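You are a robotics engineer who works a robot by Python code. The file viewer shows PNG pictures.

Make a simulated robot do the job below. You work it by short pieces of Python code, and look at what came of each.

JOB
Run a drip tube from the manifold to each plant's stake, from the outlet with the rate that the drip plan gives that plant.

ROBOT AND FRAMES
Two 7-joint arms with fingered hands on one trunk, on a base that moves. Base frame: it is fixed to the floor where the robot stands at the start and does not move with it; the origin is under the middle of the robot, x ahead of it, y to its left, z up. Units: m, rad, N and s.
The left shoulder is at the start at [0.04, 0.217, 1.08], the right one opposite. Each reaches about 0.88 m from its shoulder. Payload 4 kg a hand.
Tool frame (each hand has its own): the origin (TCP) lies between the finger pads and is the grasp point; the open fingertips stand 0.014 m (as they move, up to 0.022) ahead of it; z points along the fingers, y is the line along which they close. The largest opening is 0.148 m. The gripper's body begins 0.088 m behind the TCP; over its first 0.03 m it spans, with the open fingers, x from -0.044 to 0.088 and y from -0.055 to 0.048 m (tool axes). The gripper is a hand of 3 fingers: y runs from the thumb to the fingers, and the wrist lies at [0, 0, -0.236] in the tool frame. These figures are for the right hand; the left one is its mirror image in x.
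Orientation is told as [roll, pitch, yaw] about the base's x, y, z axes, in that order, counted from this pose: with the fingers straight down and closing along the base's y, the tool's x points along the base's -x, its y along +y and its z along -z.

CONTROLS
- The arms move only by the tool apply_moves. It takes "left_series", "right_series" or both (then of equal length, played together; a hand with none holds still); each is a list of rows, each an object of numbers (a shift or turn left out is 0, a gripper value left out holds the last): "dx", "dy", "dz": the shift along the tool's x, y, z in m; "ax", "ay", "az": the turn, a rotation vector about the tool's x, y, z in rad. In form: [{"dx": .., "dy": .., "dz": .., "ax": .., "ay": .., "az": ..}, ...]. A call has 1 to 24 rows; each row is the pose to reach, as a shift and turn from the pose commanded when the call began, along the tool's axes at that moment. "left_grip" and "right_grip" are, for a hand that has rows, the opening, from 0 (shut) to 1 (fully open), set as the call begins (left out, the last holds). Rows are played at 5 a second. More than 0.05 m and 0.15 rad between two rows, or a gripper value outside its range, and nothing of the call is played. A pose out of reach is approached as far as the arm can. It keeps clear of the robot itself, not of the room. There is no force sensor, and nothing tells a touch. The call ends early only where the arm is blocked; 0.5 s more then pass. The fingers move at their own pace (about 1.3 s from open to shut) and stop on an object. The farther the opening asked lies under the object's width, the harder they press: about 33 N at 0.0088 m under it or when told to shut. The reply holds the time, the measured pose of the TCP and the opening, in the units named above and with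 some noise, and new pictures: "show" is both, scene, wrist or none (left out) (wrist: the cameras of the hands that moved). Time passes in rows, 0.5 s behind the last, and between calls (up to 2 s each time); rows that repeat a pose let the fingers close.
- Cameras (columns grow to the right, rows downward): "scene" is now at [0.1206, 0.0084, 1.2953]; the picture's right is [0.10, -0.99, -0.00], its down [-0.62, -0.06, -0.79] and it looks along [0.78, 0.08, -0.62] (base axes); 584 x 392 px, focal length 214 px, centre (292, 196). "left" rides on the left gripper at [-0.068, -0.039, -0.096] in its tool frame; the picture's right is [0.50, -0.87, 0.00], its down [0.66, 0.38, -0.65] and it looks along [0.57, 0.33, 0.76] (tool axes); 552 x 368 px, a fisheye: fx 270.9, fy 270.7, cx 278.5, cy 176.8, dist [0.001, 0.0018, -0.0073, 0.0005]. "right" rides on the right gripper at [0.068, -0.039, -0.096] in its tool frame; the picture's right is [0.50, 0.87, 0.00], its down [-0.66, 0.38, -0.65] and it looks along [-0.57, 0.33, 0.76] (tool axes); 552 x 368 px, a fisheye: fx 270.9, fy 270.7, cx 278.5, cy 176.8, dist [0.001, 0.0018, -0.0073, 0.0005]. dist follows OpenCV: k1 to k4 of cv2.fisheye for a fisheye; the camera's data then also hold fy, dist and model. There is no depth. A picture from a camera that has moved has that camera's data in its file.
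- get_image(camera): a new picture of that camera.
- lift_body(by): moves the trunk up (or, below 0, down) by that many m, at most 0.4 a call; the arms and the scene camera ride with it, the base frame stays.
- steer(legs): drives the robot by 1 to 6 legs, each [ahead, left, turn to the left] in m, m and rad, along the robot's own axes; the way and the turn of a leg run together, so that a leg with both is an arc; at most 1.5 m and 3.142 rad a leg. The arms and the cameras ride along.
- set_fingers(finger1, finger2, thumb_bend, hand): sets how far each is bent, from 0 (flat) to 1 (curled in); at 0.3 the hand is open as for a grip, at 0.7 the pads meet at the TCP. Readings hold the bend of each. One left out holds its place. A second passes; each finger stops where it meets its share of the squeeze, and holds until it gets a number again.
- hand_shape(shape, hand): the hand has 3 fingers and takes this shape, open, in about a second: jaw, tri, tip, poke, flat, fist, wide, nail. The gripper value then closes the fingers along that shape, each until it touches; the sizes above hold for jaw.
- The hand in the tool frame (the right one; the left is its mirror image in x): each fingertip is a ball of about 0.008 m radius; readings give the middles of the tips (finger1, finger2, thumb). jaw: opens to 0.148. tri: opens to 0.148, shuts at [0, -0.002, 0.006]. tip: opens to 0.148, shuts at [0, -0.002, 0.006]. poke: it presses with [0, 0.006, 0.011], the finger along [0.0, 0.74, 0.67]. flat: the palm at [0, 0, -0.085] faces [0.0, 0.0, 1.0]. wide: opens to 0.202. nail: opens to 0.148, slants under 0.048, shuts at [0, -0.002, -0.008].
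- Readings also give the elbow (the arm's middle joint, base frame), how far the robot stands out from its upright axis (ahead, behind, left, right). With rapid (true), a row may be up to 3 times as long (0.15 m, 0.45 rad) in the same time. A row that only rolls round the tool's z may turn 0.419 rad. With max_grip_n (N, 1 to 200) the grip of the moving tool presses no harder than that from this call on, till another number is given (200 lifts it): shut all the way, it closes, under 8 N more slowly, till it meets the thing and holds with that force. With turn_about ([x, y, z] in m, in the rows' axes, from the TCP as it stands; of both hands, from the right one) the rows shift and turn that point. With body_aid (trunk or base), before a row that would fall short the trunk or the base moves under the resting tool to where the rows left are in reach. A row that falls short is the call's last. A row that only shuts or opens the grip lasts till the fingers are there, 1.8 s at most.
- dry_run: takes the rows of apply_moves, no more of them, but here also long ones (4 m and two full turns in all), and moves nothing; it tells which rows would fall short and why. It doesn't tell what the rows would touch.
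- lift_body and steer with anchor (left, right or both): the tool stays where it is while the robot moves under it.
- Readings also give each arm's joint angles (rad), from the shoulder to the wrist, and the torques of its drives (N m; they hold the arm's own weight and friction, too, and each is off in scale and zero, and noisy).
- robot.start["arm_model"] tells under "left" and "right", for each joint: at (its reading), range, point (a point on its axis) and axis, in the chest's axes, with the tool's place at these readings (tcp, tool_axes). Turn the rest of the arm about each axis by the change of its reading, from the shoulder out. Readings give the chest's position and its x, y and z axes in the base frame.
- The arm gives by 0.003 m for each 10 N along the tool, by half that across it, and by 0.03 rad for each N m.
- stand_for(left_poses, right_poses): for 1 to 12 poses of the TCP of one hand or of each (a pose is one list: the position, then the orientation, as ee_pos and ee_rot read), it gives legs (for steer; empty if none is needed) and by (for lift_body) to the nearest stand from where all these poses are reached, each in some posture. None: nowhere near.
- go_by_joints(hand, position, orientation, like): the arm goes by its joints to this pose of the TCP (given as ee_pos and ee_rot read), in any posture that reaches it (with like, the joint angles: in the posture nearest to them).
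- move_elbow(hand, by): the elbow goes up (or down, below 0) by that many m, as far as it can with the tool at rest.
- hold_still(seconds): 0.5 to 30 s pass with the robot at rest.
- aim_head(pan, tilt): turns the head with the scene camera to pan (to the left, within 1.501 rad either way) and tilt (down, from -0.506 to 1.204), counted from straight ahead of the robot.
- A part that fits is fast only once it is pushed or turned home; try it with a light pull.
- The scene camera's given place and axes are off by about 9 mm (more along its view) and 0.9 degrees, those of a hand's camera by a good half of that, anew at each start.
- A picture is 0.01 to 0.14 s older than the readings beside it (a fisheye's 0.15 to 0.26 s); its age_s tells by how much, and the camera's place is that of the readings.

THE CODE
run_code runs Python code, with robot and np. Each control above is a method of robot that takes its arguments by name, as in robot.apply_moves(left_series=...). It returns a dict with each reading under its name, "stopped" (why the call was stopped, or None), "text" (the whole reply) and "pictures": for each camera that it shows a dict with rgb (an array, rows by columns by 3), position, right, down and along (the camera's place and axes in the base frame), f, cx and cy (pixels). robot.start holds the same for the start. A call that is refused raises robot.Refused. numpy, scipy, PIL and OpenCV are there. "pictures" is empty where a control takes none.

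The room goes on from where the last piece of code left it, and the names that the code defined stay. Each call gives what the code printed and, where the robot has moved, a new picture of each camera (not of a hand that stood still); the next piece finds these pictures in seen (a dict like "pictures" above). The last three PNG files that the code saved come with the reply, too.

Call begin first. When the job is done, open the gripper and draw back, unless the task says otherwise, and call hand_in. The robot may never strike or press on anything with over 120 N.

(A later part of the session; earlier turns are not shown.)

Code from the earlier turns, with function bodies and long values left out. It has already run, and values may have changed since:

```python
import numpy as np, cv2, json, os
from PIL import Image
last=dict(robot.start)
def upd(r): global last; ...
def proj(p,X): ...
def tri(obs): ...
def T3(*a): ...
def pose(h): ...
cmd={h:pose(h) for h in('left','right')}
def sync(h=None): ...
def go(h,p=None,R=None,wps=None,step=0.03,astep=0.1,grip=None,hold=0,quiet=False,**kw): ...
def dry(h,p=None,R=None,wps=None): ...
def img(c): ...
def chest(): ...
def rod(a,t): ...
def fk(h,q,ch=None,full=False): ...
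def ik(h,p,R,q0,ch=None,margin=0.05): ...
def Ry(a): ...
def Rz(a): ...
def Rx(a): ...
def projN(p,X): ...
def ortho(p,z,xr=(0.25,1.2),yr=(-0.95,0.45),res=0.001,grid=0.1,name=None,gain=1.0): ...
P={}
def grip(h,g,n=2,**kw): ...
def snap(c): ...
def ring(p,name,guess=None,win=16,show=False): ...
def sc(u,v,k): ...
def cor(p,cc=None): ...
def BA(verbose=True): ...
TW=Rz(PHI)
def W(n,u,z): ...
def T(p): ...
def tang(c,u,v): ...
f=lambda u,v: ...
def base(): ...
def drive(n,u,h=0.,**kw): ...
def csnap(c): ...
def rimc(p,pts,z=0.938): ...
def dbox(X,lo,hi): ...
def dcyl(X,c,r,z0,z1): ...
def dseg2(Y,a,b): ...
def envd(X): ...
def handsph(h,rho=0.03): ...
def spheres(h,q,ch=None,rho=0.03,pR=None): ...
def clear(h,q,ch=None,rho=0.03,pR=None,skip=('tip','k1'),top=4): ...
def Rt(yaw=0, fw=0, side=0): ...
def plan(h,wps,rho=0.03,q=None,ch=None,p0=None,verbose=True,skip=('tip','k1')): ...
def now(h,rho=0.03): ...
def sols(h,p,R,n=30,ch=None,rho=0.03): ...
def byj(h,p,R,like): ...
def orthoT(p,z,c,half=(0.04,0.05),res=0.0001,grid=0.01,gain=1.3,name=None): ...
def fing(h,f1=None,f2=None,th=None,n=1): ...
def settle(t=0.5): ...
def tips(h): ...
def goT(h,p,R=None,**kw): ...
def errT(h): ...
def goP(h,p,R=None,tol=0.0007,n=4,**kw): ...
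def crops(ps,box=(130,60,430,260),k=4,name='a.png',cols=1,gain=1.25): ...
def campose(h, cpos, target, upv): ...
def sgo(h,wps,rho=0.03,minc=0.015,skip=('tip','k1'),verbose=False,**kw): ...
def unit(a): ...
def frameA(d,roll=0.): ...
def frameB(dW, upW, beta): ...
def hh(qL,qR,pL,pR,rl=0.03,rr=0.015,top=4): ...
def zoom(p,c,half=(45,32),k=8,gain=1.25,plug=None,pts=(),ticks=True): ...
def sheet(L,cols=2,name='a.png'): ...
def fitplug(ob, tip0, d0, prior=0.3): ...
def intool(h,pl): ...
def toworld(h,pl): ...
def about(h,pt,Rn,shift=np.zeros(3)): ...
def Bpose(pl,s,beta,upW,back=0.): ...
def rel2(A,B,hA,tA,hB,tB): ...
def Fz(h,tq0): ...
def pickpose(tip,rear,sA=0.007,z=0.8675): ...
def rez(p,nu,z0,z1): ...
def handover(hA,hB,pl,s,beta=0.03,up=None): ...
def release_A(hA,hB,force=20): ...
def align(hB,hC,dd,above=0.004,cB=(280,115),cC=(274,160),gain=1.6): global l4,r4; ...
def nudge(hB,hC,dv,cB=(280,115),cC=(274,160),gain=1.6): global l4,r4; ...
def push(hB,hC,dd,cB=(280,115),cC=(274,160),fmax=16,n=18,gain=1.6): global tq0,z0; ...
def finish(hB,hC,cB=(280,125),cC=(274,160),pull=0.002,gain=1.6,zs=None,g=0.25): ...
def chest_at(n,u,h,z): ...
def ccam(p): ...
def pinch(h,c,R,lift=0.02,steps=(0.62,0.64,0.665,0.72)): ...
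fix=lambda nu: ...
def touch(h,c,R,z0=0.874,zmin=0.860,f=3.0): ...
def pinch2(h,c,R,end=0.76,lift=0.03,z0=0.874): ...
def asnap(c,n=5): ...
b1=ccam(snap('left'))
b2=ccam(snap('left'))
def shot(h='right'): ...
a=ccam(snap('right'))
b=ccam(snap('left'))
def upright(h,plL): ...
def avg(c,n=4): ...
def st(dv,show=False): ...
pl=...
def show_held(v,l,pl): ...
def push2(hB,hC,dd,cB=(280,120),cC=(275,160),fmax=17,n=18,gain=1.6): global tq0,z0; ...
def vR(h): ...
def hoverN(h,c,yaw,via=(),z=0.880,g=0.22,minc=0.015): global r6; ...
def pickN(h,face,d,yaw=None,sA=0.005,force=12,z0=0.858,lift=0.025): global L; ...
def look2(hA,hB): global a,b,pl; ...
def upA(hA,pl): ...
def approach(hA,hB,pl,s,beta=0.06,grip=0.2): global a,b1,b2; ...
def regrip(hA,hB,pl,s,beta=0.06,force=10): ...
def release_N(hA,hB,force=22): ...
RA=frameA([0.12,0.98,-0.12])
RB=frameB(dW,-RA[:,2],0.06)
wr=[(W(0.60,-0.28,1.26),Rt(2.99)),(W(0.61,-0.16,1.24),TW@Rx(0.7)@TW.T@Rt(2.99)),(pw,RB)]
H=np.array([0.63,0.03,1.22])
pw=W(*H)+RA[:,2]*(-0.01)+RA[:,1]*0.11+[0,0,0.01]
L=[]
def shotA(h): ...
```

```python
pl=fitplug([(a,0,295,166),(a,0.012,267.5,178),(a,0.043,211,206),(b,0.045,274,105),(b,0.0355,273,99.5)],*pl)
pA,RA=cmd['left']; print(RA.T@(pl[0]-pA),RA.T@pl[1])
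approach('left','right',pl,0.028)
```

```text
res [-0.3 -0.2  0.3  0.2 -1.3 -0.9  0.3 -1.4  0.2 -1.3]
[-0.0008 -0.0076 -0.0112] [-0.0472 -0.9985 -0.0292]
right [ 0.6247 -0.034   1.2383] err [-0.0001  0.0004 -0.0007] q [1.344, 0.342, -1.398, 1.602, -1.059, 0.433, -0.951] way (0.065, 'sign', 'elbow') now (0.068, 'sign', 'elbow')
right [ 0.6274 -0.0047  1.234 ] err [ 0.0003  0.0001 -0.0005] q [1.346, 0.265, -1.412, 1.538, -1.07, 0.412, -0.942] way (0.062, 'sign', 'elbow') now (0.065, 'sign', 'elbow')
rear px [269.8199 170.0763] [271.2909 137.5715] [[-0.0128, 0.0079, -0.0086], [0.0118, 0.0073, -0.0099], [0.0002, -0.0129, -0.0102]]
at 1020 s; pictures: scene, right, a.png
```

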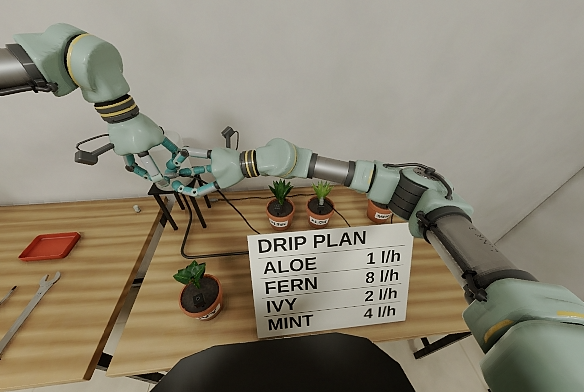

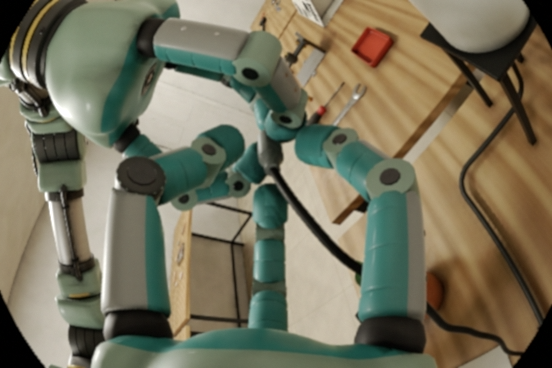

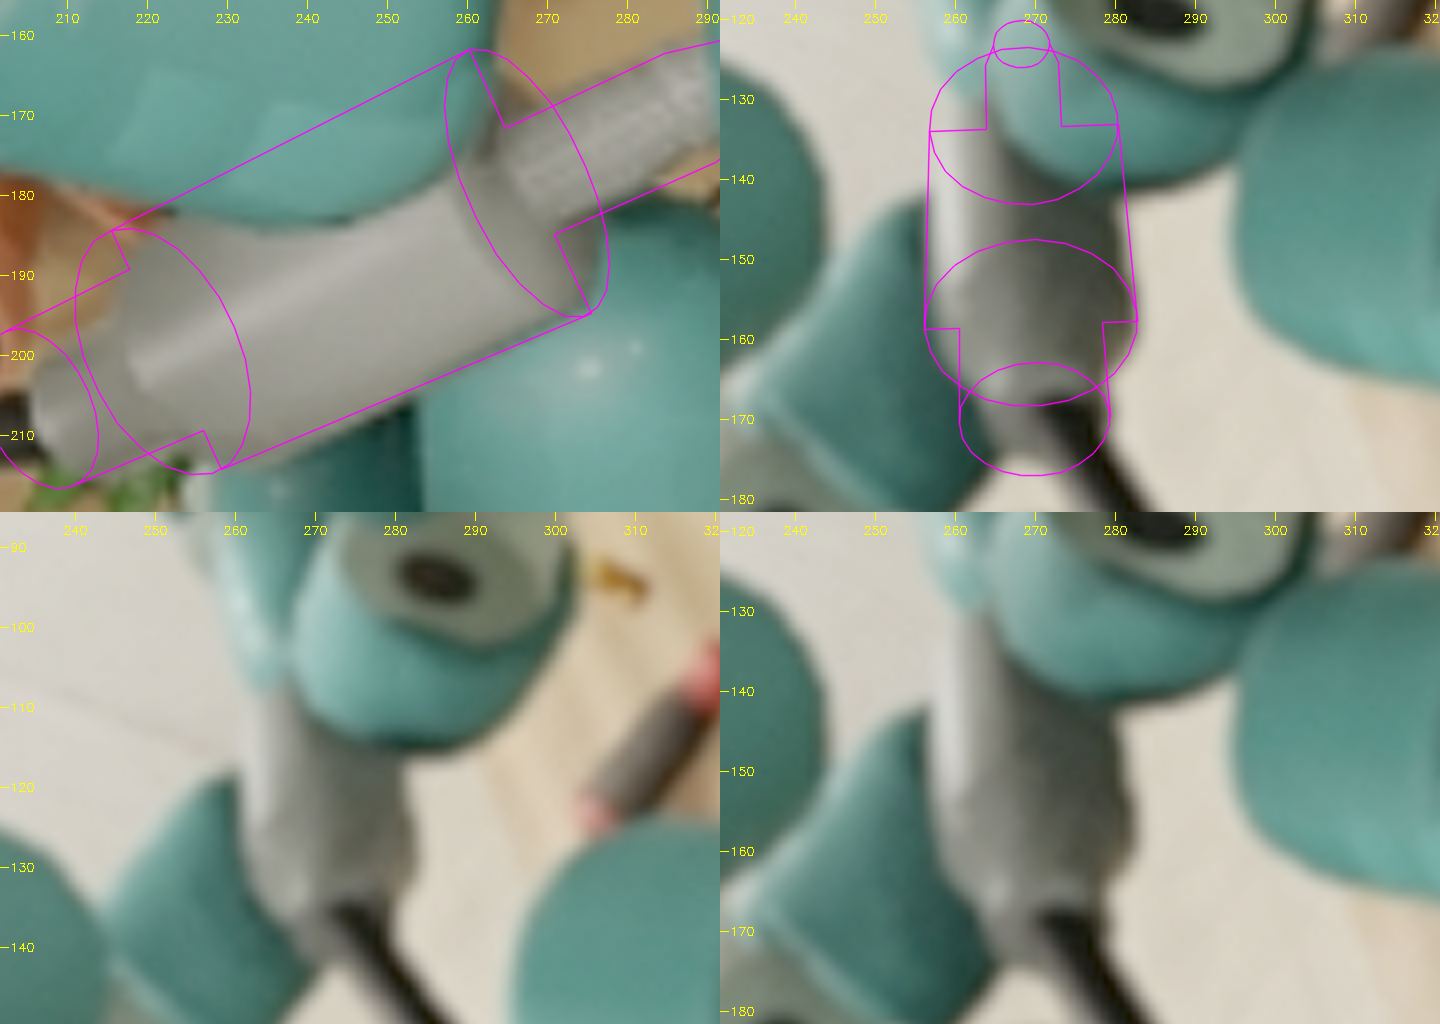

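```python
pl=fitplug([(a,0,295,166),(a,0.012,267.5,178),(a,0.043,211,206),(b1,0.045,271.5,169),(b2,0.045,273,136.5),(b1,0.0355,270,157.5),(b2,0.0355,272,128),(b1,None,268.5,143)],*pl)
pB,RB=cmd['right']; print(RB.T@(pl[0]-0.045*pl[1]-pB),RB.T@pl[1])
regrip('left','right',pl,0.022)
```

```text
res [-0.6 -0.2  0.4  0.5  0.4 -0.4 -0.2 -0.  -0.4  0.1  0.3 -0.2 -0.4  0.2
  0.4]
[ 0.0009  0.0007 -0.0008] [-0.0297 -0.0797  0.9964]
shift in tool [ 0.0007 -0.0001  0.0061]
right [0.6291 0.0013 1.2335] err [ 0.0009  0.0001 -0.0002] q [1.302, 0.236, -1.354, 1.491, -1.052, 0.478, -1.038] way (0.05, 'sign', 'elbow') now (0.052, 'sign', 'elbow')
[[0.0103, 0.0057, 0.0045], [-0.0111, 0.007, 0.004], [-0.0001, -0.0112, 0.0035]] 0.016 [[-0.0122, 0.0073, -0.0099], [0.0118, 0.0073, -0.0099], [0.0001, -0.014, -0.0101]]
at 1028 s; pictures: scene, right, a.png
```

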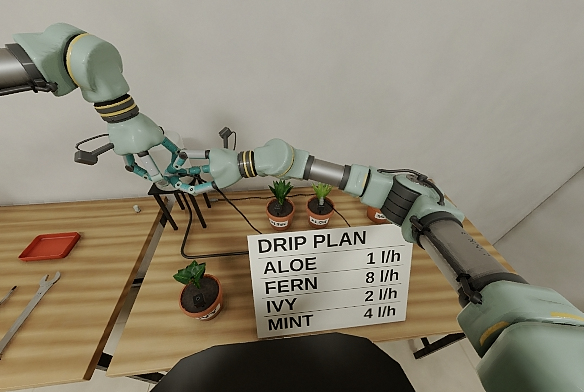

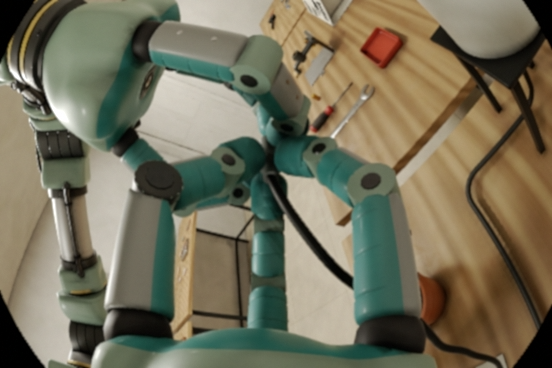

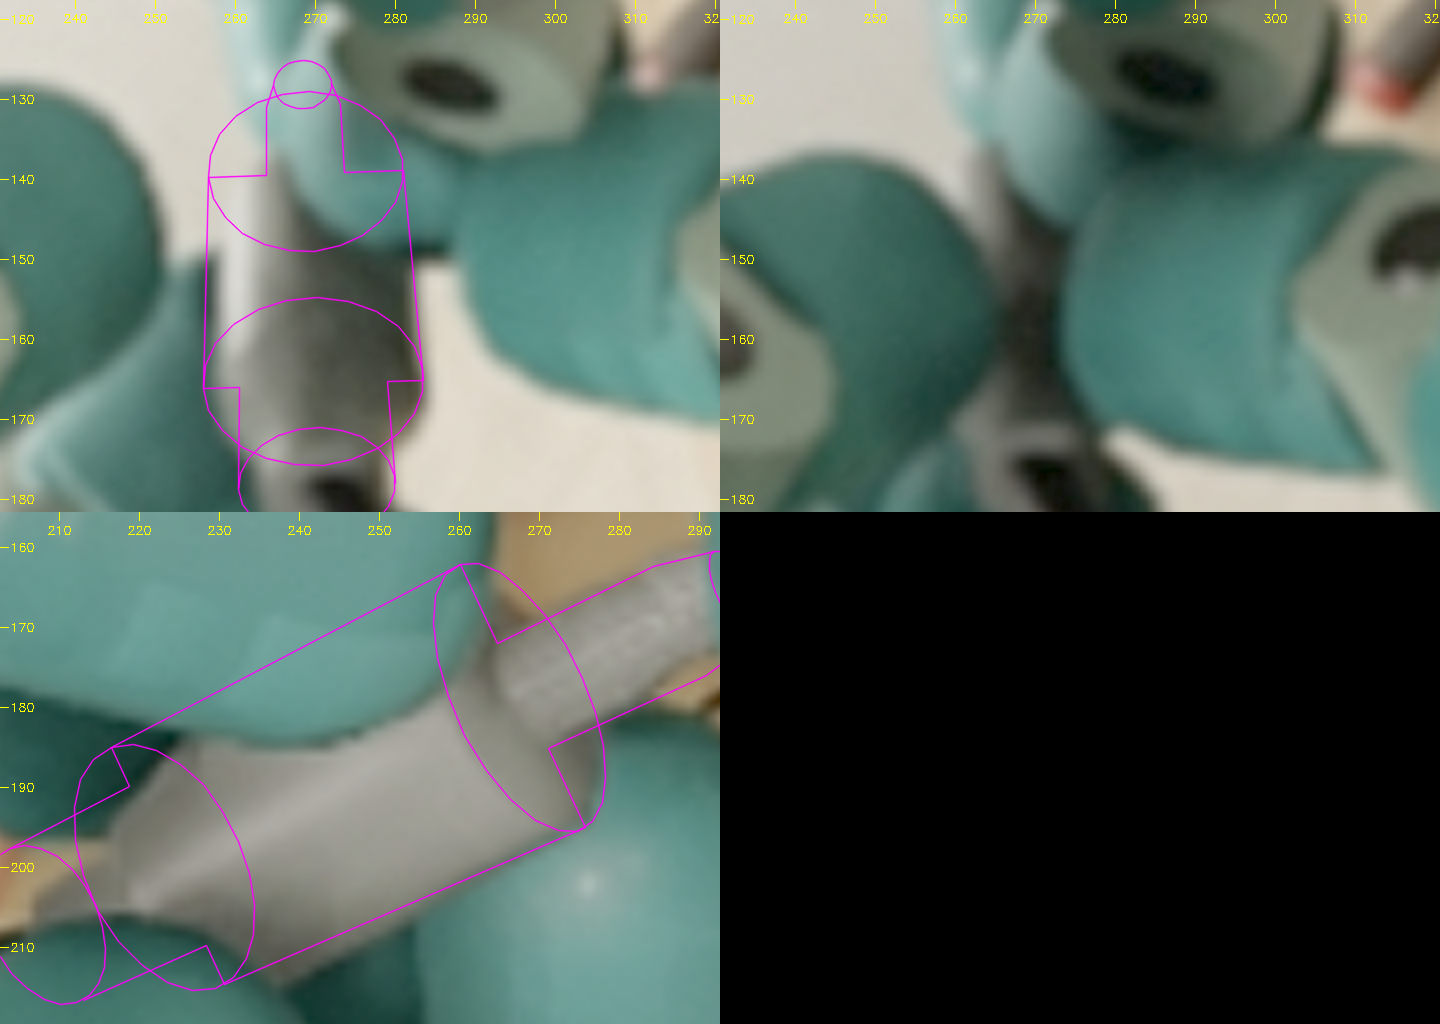

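```python
go('right',quiet=True,grip=0.14,hold=3)
regrip('left','right',pl,0.0195)
```

```text
shift in tool [ 0.     -0.0001  0.0025]
right [0.628  0.0027 1.2335] err [-0.0003 -0.001  -0.    ] q [1.302, 0.232, -1.354, 1.487, -1.052, 0.476, -1.037] way (0.049, 'sign', 'elbow') now (0.051, 'sign', 'elbow')
[[0.0098, 0.0075, 0.0064], [-0.0105, 0.0068, 0.0069], [0.0, -0.0123, 0.0059]] 0.0058 [[-0.0122, 0.0073, -0.0099], [0.0118, 0.0073, -0.0099], [0.0007, -0.0129, -0.0103]]
at 1036 s; pictures: scene, right, a.png
```

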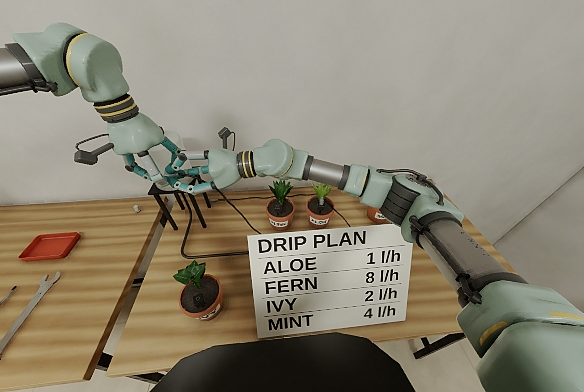

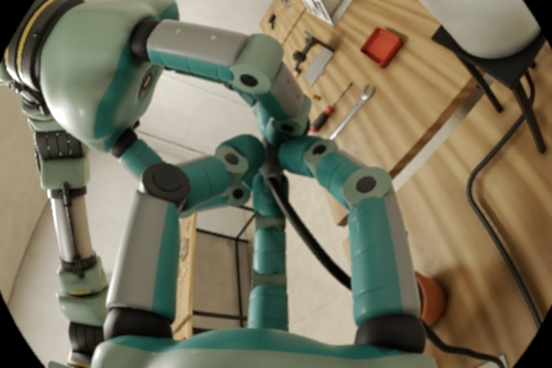

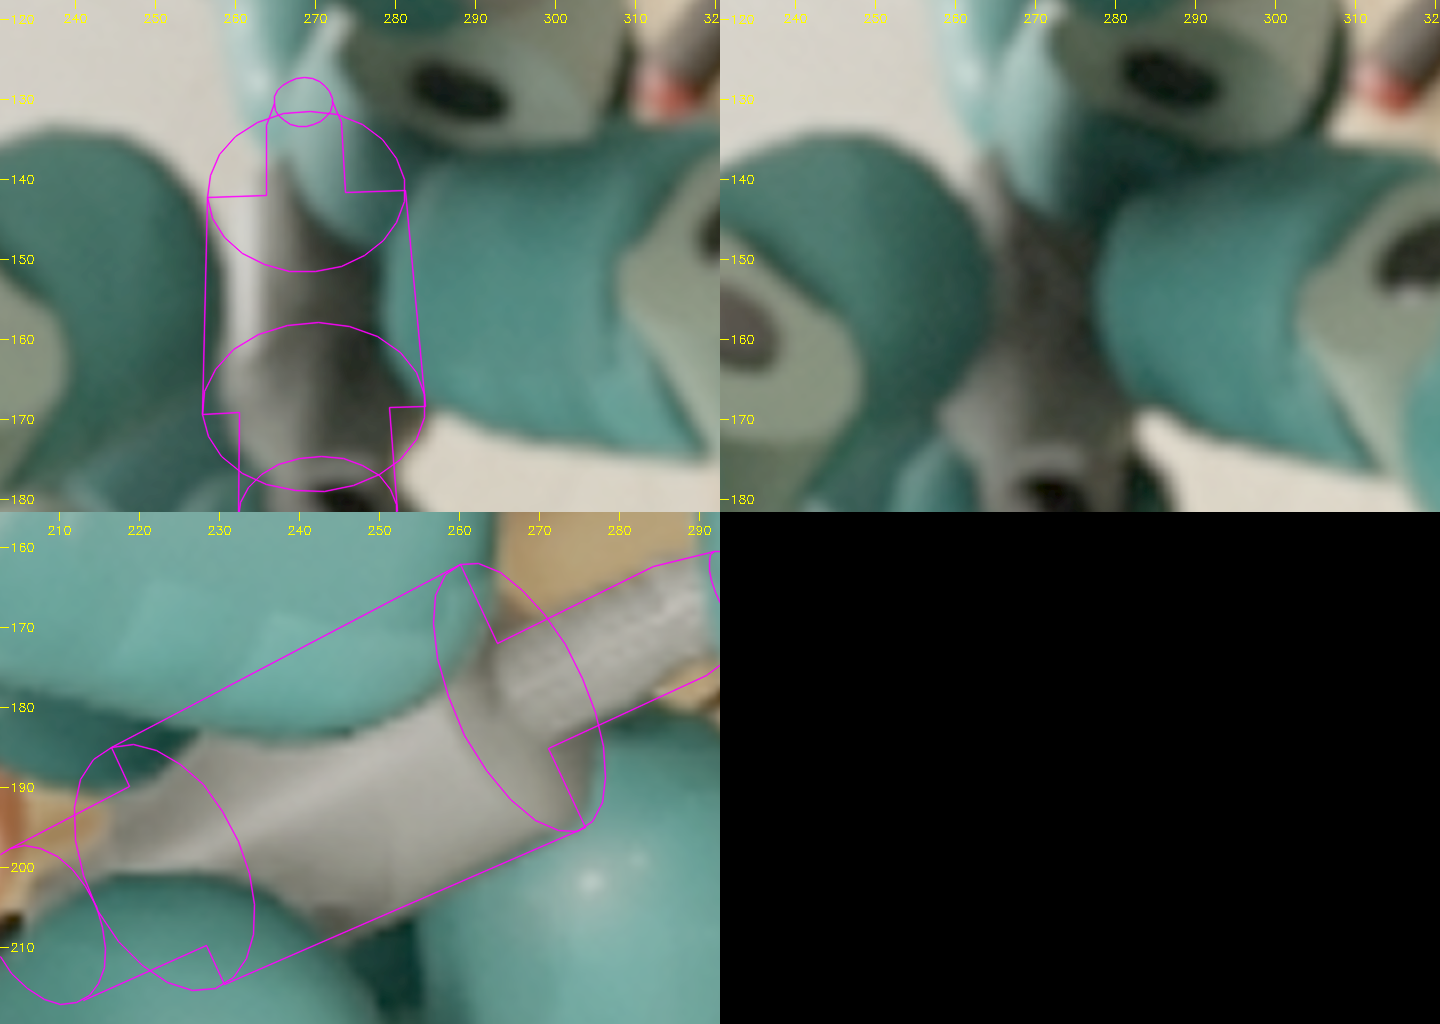

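```python
v,l=release_N('left','right')
def show_held(v,l,pl,c=(274,155)):
    cv_=proj(v,pl[0]-0.02*pl[1])
    sheet([zoom(v,cv_,(45,32),8,plug=pl,gain=1.5),zoom(l,c,(45,32),8,plug=pl,gain=1.5),zoom(v,cv_,(45,32),8,gain=1.5),zoom(l,c,(45,32),8,gain=1.5)])
show_held(v,l,pl)
```

```text
[[0.0098, 0.0075, 0.0064], [-0.0098, 0.0059, 0.0058], [0.0003, -0.0106, 0.0067]] 0.0063
[[0.0097, 0.0087, 0.0059], [-0.0098, 0.0059, 0.0058], [0.0003, -0.0106, 0.0067]] 0.0063 [[-0.0189, 0.0102, -0.0078], [0.0206, 0.0114, -0.0082], [-0.0001, -0.0232, -0.0072]]
left [0.6341 0.0681 1.2608] err [-0.0001  0.0031 -0.0003] q [2.136, 0.738, -1.986, 1.438, -1.663, 1.881, 1.48] way (0.098, 'tank', 'k2') now (0.097, 'tank', 'k2')
[[0.011, 0.0073, 0.0071], [-0.0098, 0.0059, 0.0058], [0.0003, -0.0106, 0.0067]] 0.006
at 1045 s; pictures: scene, left, a.png
```

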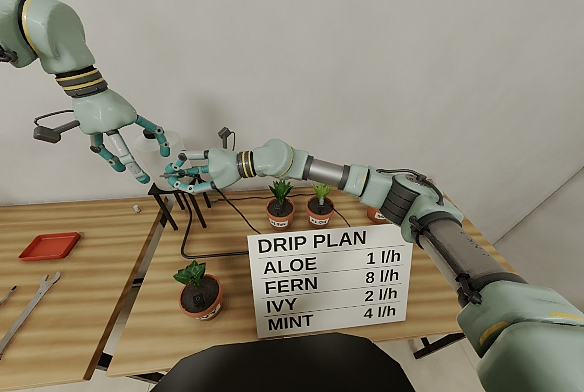

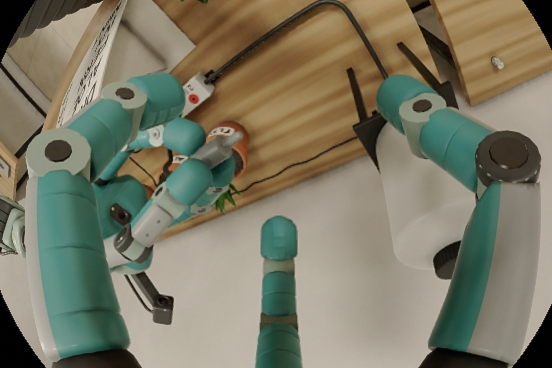

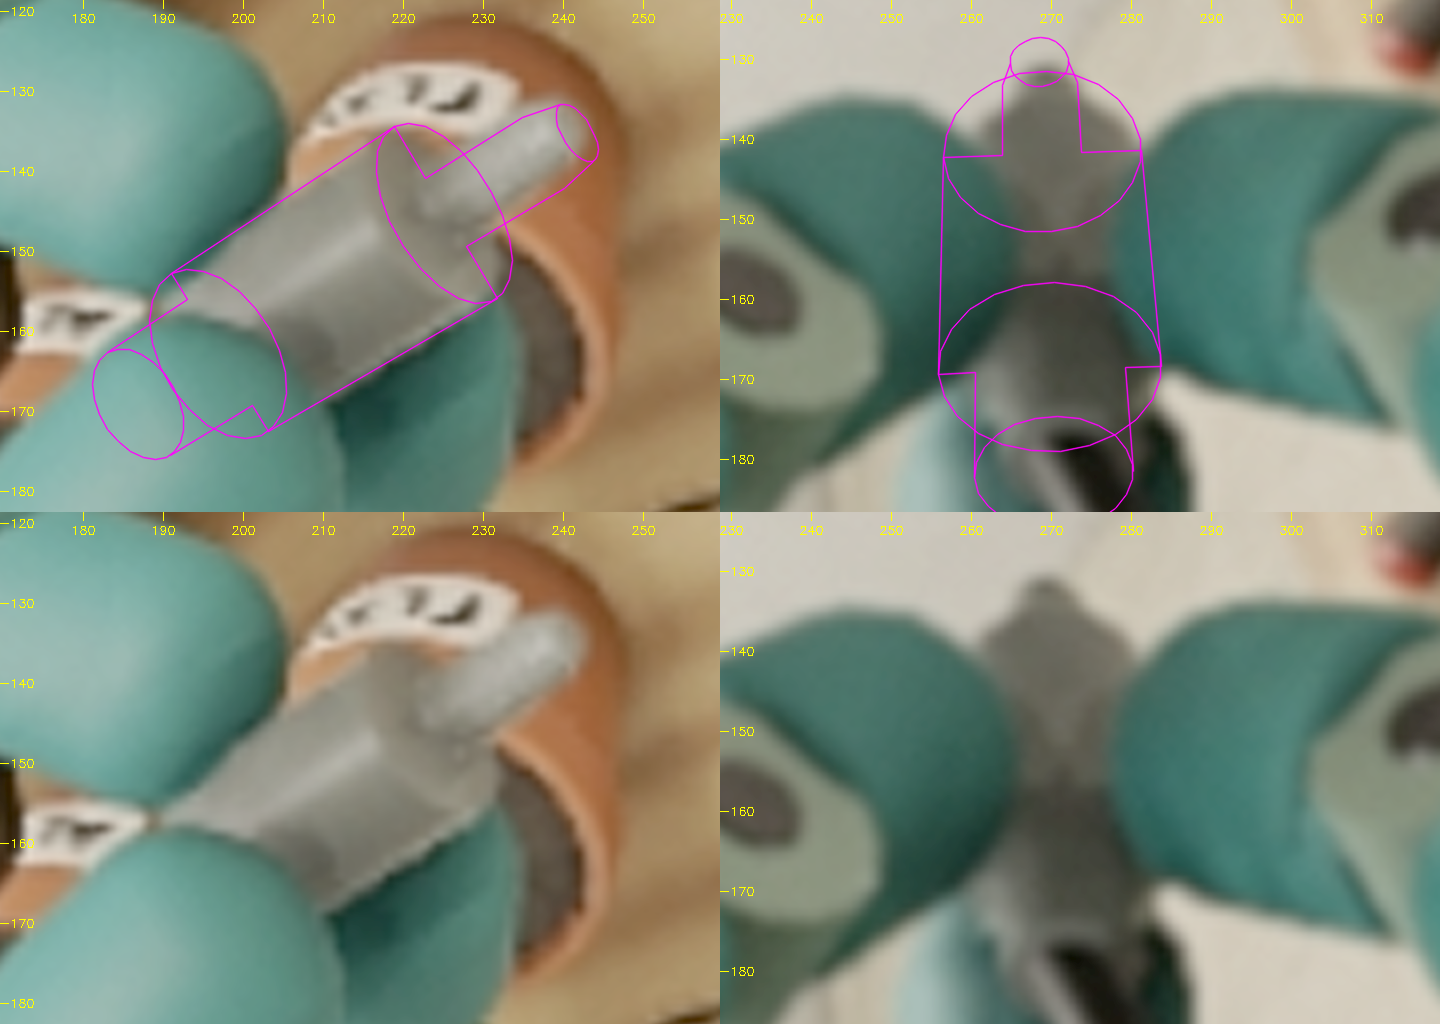

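```python
plB=fitplug([(v,0,240.5,135),(v,0.012,224,146.5),(v,None,205,157.5),(l,0,269.2,133.8),(l,0.045,271,180)],*pl)
pB,RB=cmd['right']; plL=(RB.T@(plB[0]-pB),RB.T@plB[1]); print(plL)
sgo('left',[(W(0.58,0.16,1.30),Rt(3.0)),(W(0.48,0.25,1.30),Rt(2.8))],grip=0.5)
sgo('right',[(W(0.625,-0.01,1.24),TW@Rx(0.7)@TW.T@Rt(3.0)),(W(0.62,-0.03,1.235),Rt(3.0))],step=0.02)
drive(0.097,-0.04,0.0,anchor='right')
print(T(pose('left')[0]),T(pose('right')[0]),last['right_fingertips'])
wr=[(W(0.64,0.07,1.26),Rt(3.0)),(W(0.655,0.10,1.28),Rt(2.3)),(W(0.65,0.12,1.28),Rt(1.57)),(W(0.62,0.10,1.28),Rt(0.9)),(W(0.585,0.09,1.28),Rt(0.29))]
plan('right',wr)
```

```text
res [-0.9 -0.5 -0.1 -1.   1.6  0.1 -1.2 -0.1  0.7]
(array([-0.0005, -0.0009,  0.0343]), array([-0.049 , -0.0249,  0.9985]))
left [0.4818 0.2484 1.2999] err [ 0.0018 -0.0016 -0.0001] q [2.618, 1.223, -2.208, 1.765, -2.075, 2.367, 0.845] way (0.117, 'tank', 'k2') now (0.261, 'tank', 'k2')
Traceback (most recent call last):
  File "code161", line 4, in <module>
    sgo('right',[(W(0.625,-0.01,1.24),TW@Rx(0.7)@TW.T@Rt(3.0)),(W(0.62,-0.03,1.235),Rt(3.0))],step=0.02)
    ~~~^^^^^^^^^^^^^^^^^^^^^^^^^^^^^^^^^^^^^^^^^^^^^^^^^^^^^^^^^^^^^^^^^^^^^^^^^^^^^^^^^^^^^^^^^^^^^^^^^
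  File "code32", line 8, in sgo
    raise Exception('not moved: clearance %s ik %.3f q %s'%(worst,em,q.round(2)))
Exception: not moved: clearance (0.097, 'sign', 'elbow') ik 0.010 q [ 1.87 -0.35 -1.59  0.7  -2.    2.08 -1.07]
at 1047 s; pictures: scene, left
```

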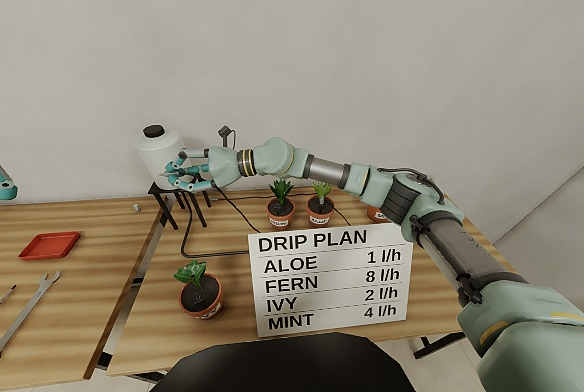

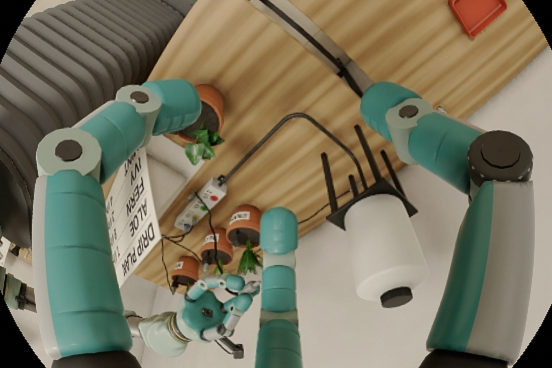

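```python
sgo('right',[(W(0.625,-0.01,1.24),TW@Rx(0.8)@TW.T@Rt(3.0))],step=0.02)
drive(0.097,0.03,0.0,anchor='right')
print(T(pose('left')[0]),T(pose('right')[0]),last['right_fingertips'])
wr=[(W(0.62,0.0,1.24),Rt(3.0)),(W(0.63,0.07,1.26),Rt(3.0)),(W(0.655,0.10,1.28),Rt(2.3)),(W(0.65,0.12,1.28),Rt(1.57)),(W(0.62,0.10,1.28),Rt(0.9)),(W(0.585,0.09,1.28),Rt(0.29))]
plan('right',wr)
```

```text
right [ 0.6264 -0.0104  1.2408] err [ 0.0014 -0.0004  0.0008] q [1.847, 0.093, -1.772, 1.325, -1.077, 0.876, -0.679] way (0.09, 'sign', 'elbow') now (0.144, 'tank', 'k2')
base [ 0.0938  0.0207 -0.0041] [0.629, 0.276, 0.626, 0.485]
[0.4768 0.48   1.299 ] [ 0.6245 -0.0097  1.2405] [[0.0112, 0.0085, 0.0066], [-0.0101, 0.0071, 0.0068], [0.0002, -0.0104, 0.0049]]
[0.62 0.   1.24] ik 0.000 q [ 2.19  0.13 -2.14  1.37 -1.31  1.57 -0.93] elb [ 0.44 -0.21  1.53] 
   way [(0.11, 'tank', 'cam'), (0.195, 'sign', 'k2'), (0.226, 'ivy_plant', 'k2')] end [(0.11, 'tank', 'cam'), (0.195, 'sign', 'k2')]
[0.63 0.07 1.26] ik 0.000 q [ 2.17 -0.07 -2.12  1.1  -1.28  1.69 -1.02] elb [ 0.45 -0.14  1.52] 
   way [(0.105, 'tank', 'k2'), (0.248, 'ivy_plant', 'k2'), (0.258, 'sign', 'k2')] end [(0.105, 'tank', 'k2'), (0.248, 'ivy_plant', 'k2')]
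[0.655 0.1   1.28 ] ik 0.000 q [ 2.13 -0.24 -2.21  0.74 -1.24  1.87 -0.56] elb [ 0.44 -0.08  1.5 ] 
   way [(0.097, 'tank', 'k2'), (0.241, 'wall', 'cam'), (0.282, 'ivy_plant', 'k2')] end [(0.097, 'tank', 'k2'), (0.241, 'wall', 'cam')]
[0.65 0.12 1.28] ik 0.000 q [ 2.14 -0.3  -2.27  0.67 -1.18  1.89  0.15] elb [ 0.44 -0.06  1.49] 
   way [(0.091, 'tank', 'k2'), (0.27, 'wall', 'cam'), (0.28, 'ivy_plant', 'k2')] end [(0.091, 'tank', 'k2'), (0.279, 'ivy_plant', 'k2')]
[0.62 0.1  1.28] ik 0.000 q [ 2.26 -0.19 -2.27  1.01 -1.06  1.68  1.01] elb [ 0.42 -0.1   1.54] 
   way [(0.097, 'tank', 'k2'), (0.275, 'ivy_plant', 'k2'), (0.289, 'wall', 'wrist')] end [(0.122, 'tank', 'k2'), (0.269, 'ivy_plant', 'k2')]
[0.585 0.09  1.28 ] ik 0.000 q [ 2.38 -0.15 -2.31  1.24 -0.91  1.51  1.72] elb [ 0.4  -0.11  1.57] 
   way [(0.134, 'tank', 'k2'), (0.269, 'ivy_plant', 'k2'), (0.294, 'sign', 'k2')] end [(0.157, 'tank', 'k2'), (0.269, 'ivy_plant', 'k2')]
at 1057 s; pictures: scene, right, left
```

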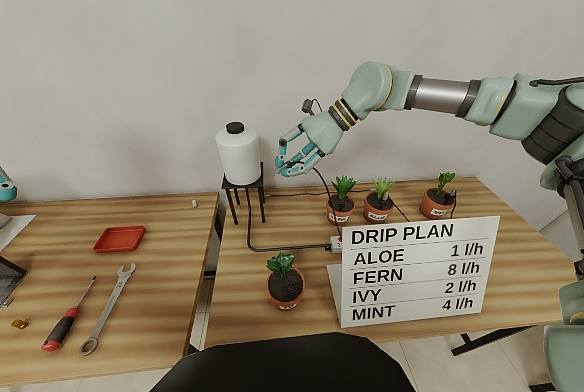

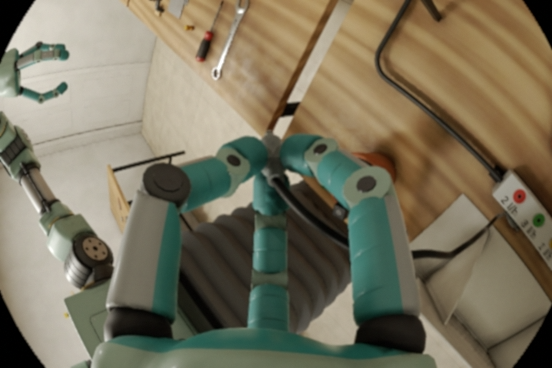

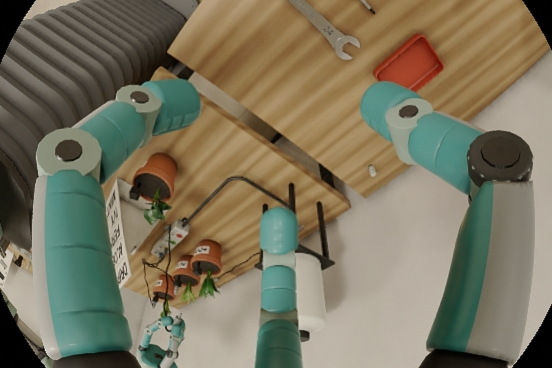

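```python
sgo('right',wr[:2],step=0.015,astep=0.08); settle(); s1=snap('scene')
sgo('right',wr[2:],step=0.012,astep=0.09); settle(2); s2=snap('scene')
sheet([zoom(s1,(270,220),(90,100),4,ticks=False),zoom(s2,(270,220),(90,100),4,ticks=False)])
```

```text
right [0.6317 0.0695 1.2598] err [ 0.0017 -0.0005 -0.0002] q [2.166, -0.054, -2.093, 1.115, -1.311, 1.7, -1.005] way (0.105, 'tank', 'k2') now (0.103, 'tank', 'k2')
right [0.5854 0.0883 1.2785] err [ 0.0004 -0.0017 -0.0015] q [2.276, -0.063, -2.089, 1.264, -1.204, 1.632, 1.834] way (0.091, 'tank', 'k2') now (0.156, 'tank', 'k2')
at 1072 s; pictures: scene, right, a.png
```

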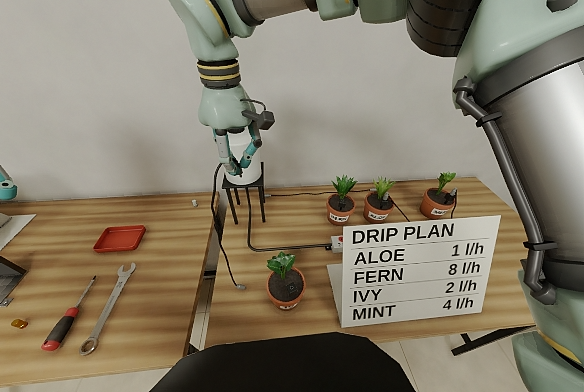

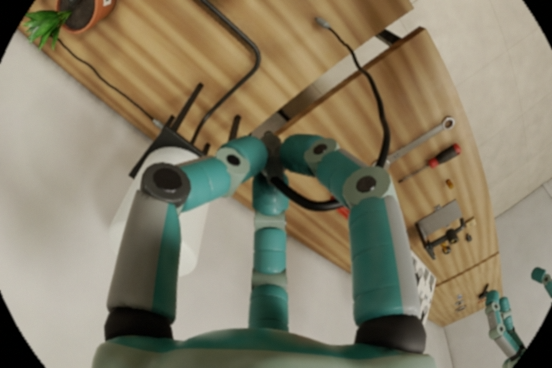

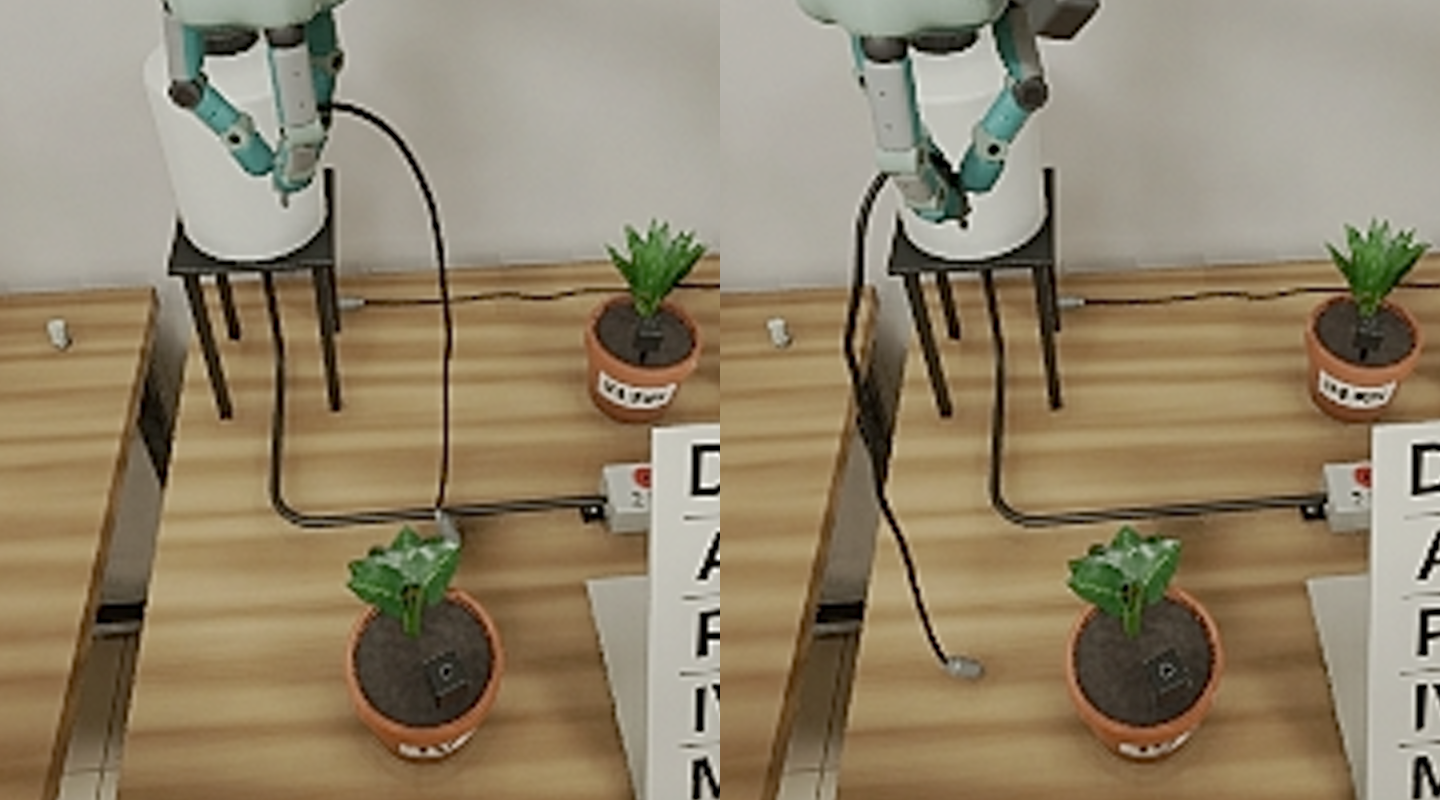

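```python
sgo('right',[(W(0.59,0.10,1.315),Rt(0.29))],step=0.008); settle(4); s1=csnap('scene'); r1=ccam(snap('right'))
sheet([zoom(s1,(250,240),(60,70),6),zoom(r1,(330,70),(60,70),6)])
```

```text
right [0.591  0.0993 1.3122] err [ 0.001  -0.0007 -0.0028] q [2.306, -0.113, -2.094, 1.119, -1.201, 1.763, 1.709] way (0.163, 'tank', 'k2') now (0.169, 'tank', 'k2')
at 1078 s; pictures: scene, right, a.png
```

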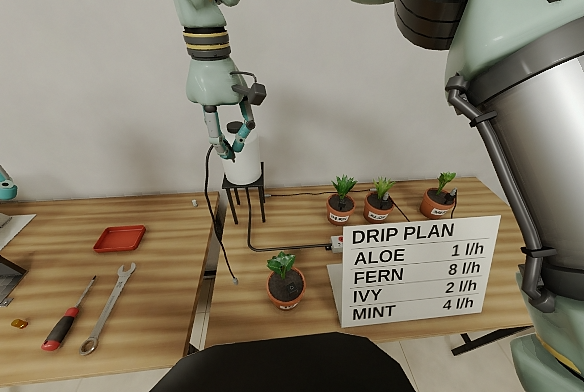

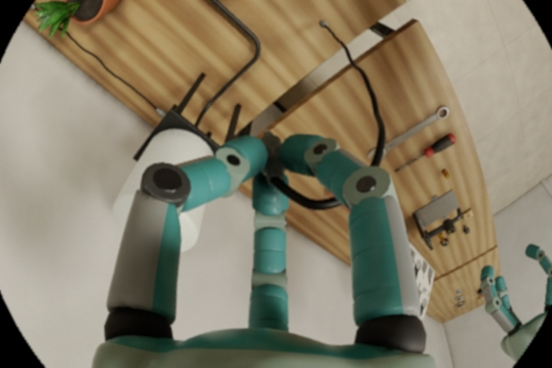

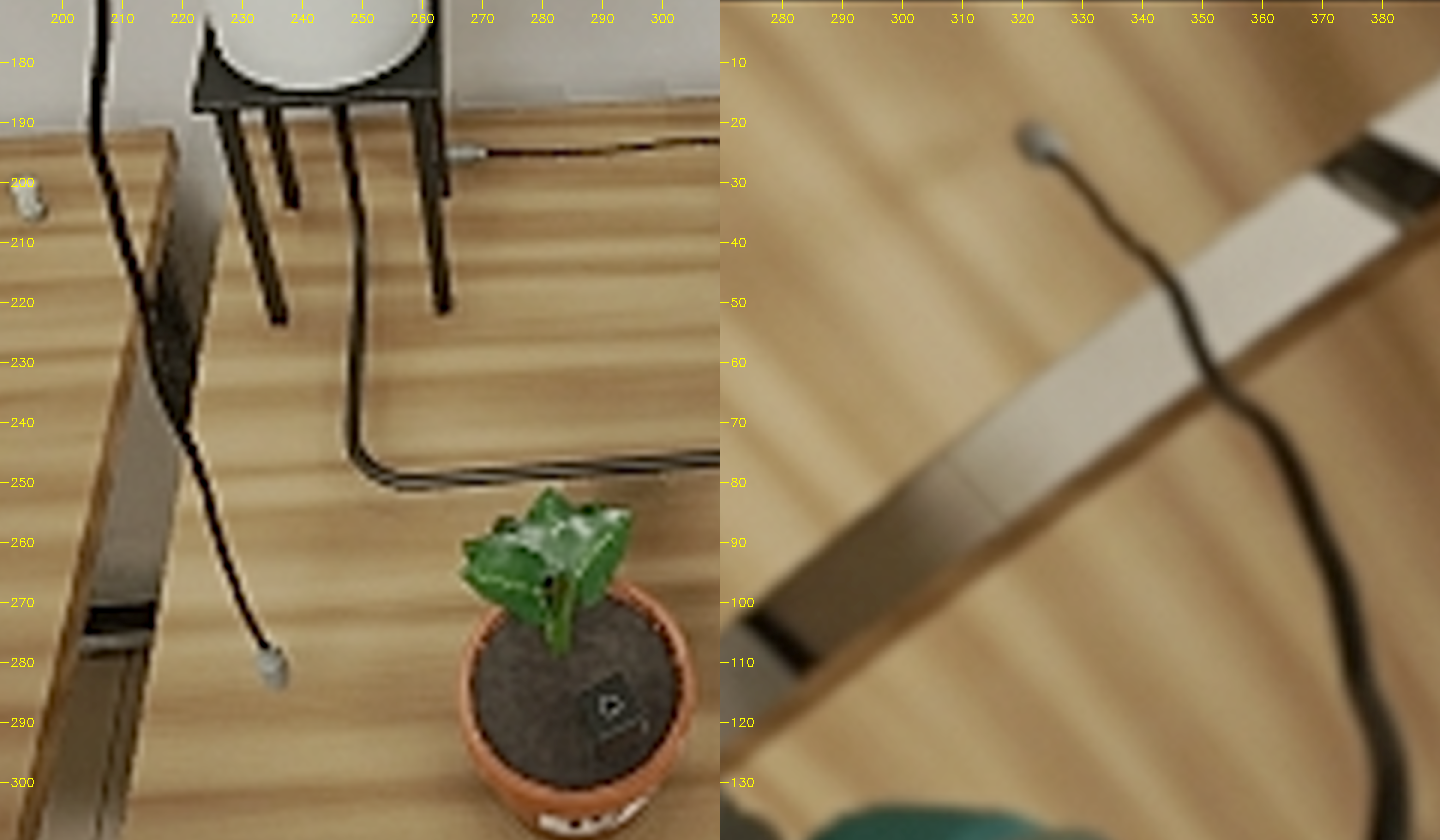

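```python
X,e=tri([(s1,235,280.5),(r1,322.5,23)]); print(T(X),e)
```

```text
[0.5197 0.151  0.8964] [array([ 0.6, -0. ]), array([0.6, 0.7])]
at 1078 s; pictures: none, as the robot has not moved
```

```python
Rr=Rt(0.29); Sx=T(P['red'])
sgo('right',[(W(0.62,0.12,1.315),Rr)],step=0.005); settle(2)
sgo('right',[(W(0.622,0.105,1.29),Rr),(W(0.63,0.05,1.25),Rr),(W(0.64,-0.03,1.20),Rr)],step=0.01); settle(); s1=snap('scene')
sgo('right',[(W(0.652,-0.12,1.13),Rr),(W(0.652,-0.2,1.03),Rr),(W(Sx[0],Sx[1],0.96),Rr)],step=0.014); settle(); s2=csnap('scene')
sheet([zoom(s1,(280,240),(90,70),4,ticks=False),zoom(s2,(280,240),(90,70),4,ticks=False)])
l=ccam(snap('right')); Image.fromarray(zoom(l,(274,120),(120,80),5,pts=[P['red'],P['green']])).save('b.png')
```

```text
right [0.6209 0.1206 1.3135] err [ 0.0009  0.0006 -0.0015] q [2.238, -0.232, -2.147, 0.838, -1.23, 1.897, 1.536] way (0.148, 'tank', 'k2') now (0.147, 'tank', 'k2')
right [ 0.6398 -0.0302  1.1997] err [-0.0002 -0.0002 -0.0003] q [2.124, 0.185, -2.173, 1.395, -1.351, 1.489, 1.782] way (0.091, 'tank', 'k2') now (0.097, 'tank', 'k2')
right [ 0.649  -0.2147  0.9585] err [ 0.0004 -0.0029 -0.0015] q [1.663, 0.559, -2.208, 1.443, -1.714, 1.169, 1.77] way (0.037, 'sign', 'cam') now (0.047, 'fern_stake', 'k2')
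at 1095 s; pictures: scene, right, a.png, b.png
```

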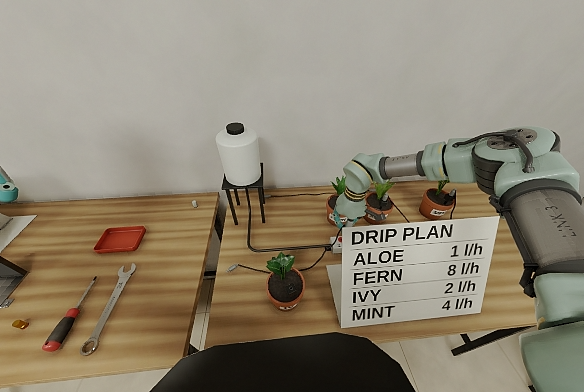

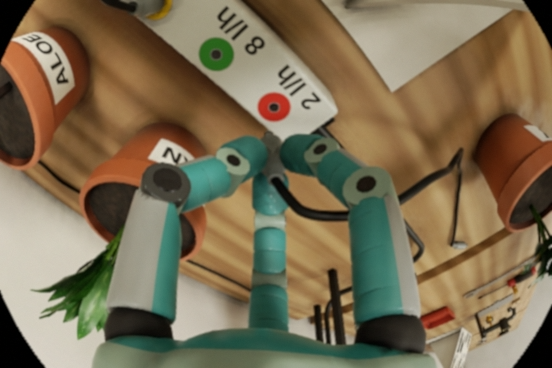

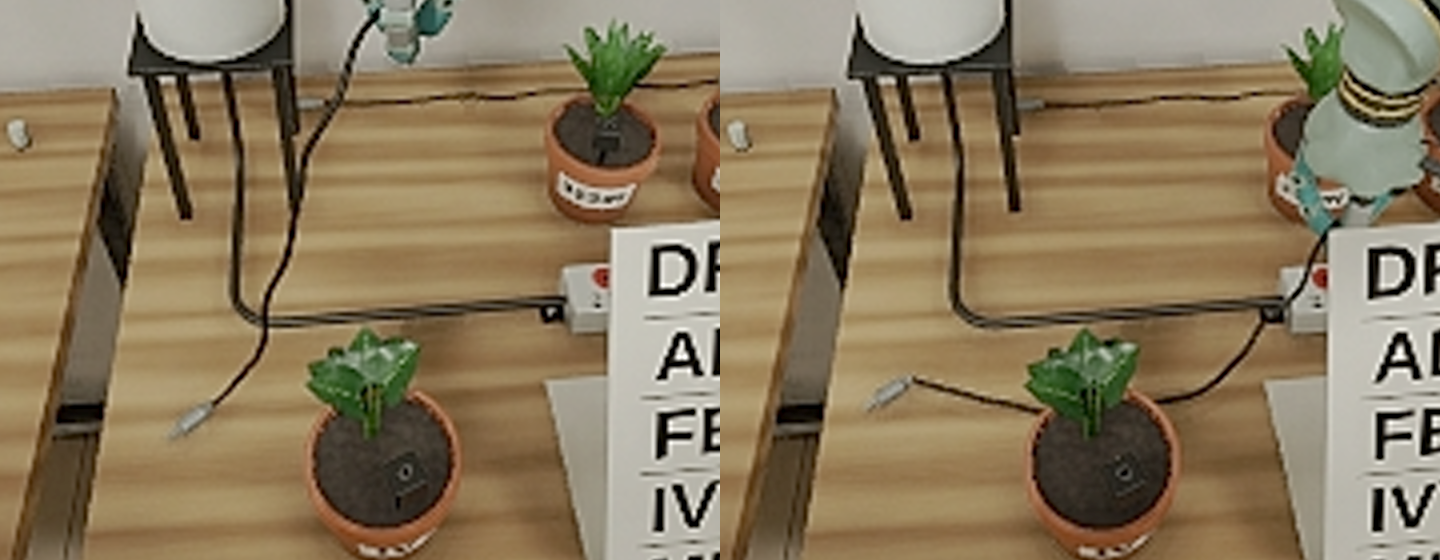

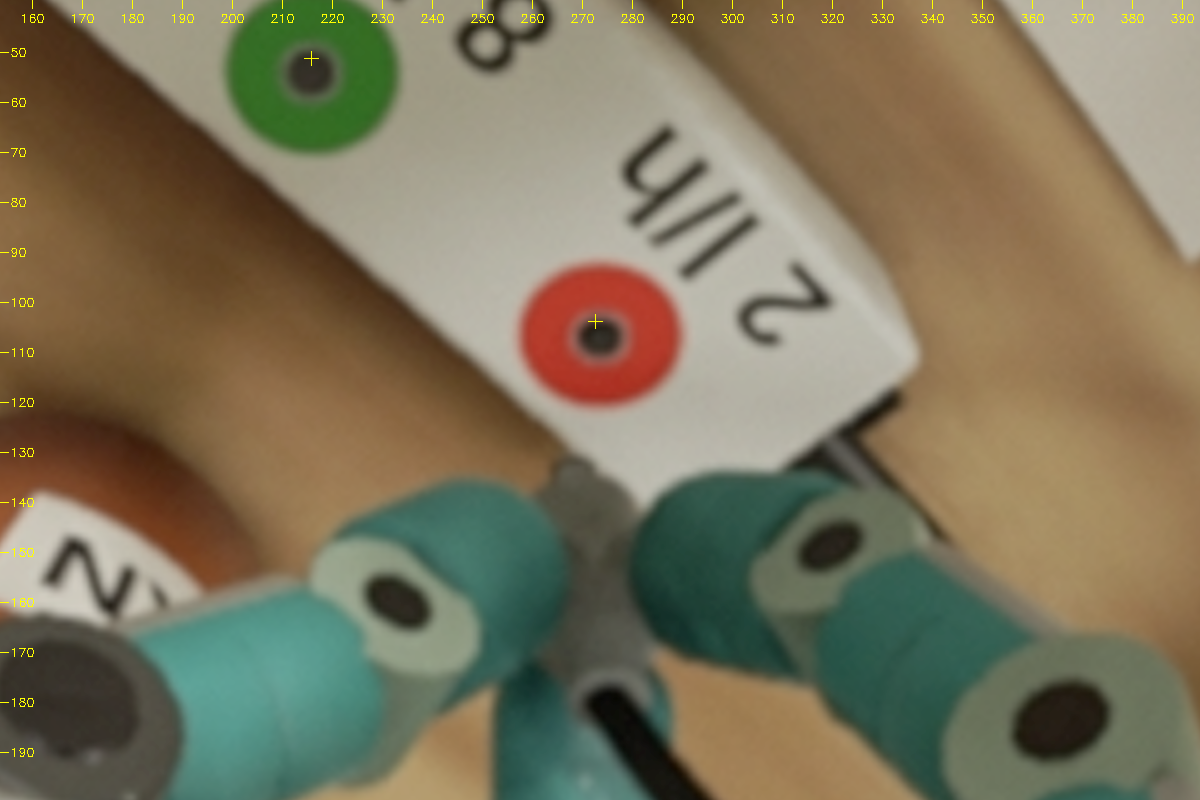

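```python
cp=campose('left',np.array([0.66,0.06,1.02]),[Sx[0],Sx[1],0.915],[0,0,-1]); print(T(cp[0]))
wl=[(W(0.56,0.25,1.22),Rt(2.4)),(cp[0]+W(-0.02,0.06,0.12),cp[1]),cp]
plan('left',wl,rho=0.05)
```

```text
[ 0.6554 -0.0542  0.9721]
[0.56 0.25 1.22] ik 0.000 q [ 2.07  0.75 -1.88  1.84 -1.8   1.84  1.27] elb [0.39 0.47 1.46] 
   way [(0.181, 'tank', 'k2'), (0.254, 'ivy_plant', 'k2'), (0.34, 'ivy_stake', 'k2')] end [(0.181, 'tank', 'k2'), (0.254, 'ivy_plant', 'k2')]
[0.6354 0.0058 1.0921] ik 0.000 q [ 1.54  0.38 -1.62  1.47 -1.69  1.28  1.15] elb [0.49 0.35 1.32] 
   way [(0.071, 'tank', 'k2'), (0.072, 'ivy_plant', 'k2'), (0.146, 'sign', 'k2')] end [(0.071, 'tank', 'k2'), (0.072, 'ivy_plant', 'k2')]
[ 0.6554 -0.0542  0.9721] ik 0.000 q [ 1.34  0.16 -1.66  1.14 -1.72  1.14  1.05] elb [0.49 0.27 1.24] 
   way [(0.035, 'ivy_plant', 'k2'), (0.052, 'tank', 'wrist'), (0.117, 'ivy', 'k2')] end [(0.042, 'tank', 'wrist'), (0.045, 'ivy_plant', 'k2')]
at 1095 s; pictures: none, as the robot has not moved
```

```python
sgo('left',wl,rho=0.05,step=0.025,grip=0.5)
go('right',W(Sx[0]-0.002,Sx[1]+0.002,0.933),quiet=True,step=0.008); settle()
l4=ccam(snap('right')); r4=ccam(snap('left'))
cC=proj(r4,P['red']+[0,0,0.018]); print(cC)
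sheet([zoom(l4,(272,148),(36,45),10,gain=1.4),zoom(r4,cC,(36,45),10,gain=1.5)])
```

```text
left [ 0.6588 -0.0531  0.9717] err [ 0.0034  0.0011 -0.0004] q [1.339, 0.175, -1.644, 1.166, -1.73, 1.155, 1.056] way (0.035, 'ivy_plant', 'k2') now (0.038, 'tank', 'wrist')
[279.4397 161.9766]
at 1106 s; pictures: scene, right, left, a.png
```

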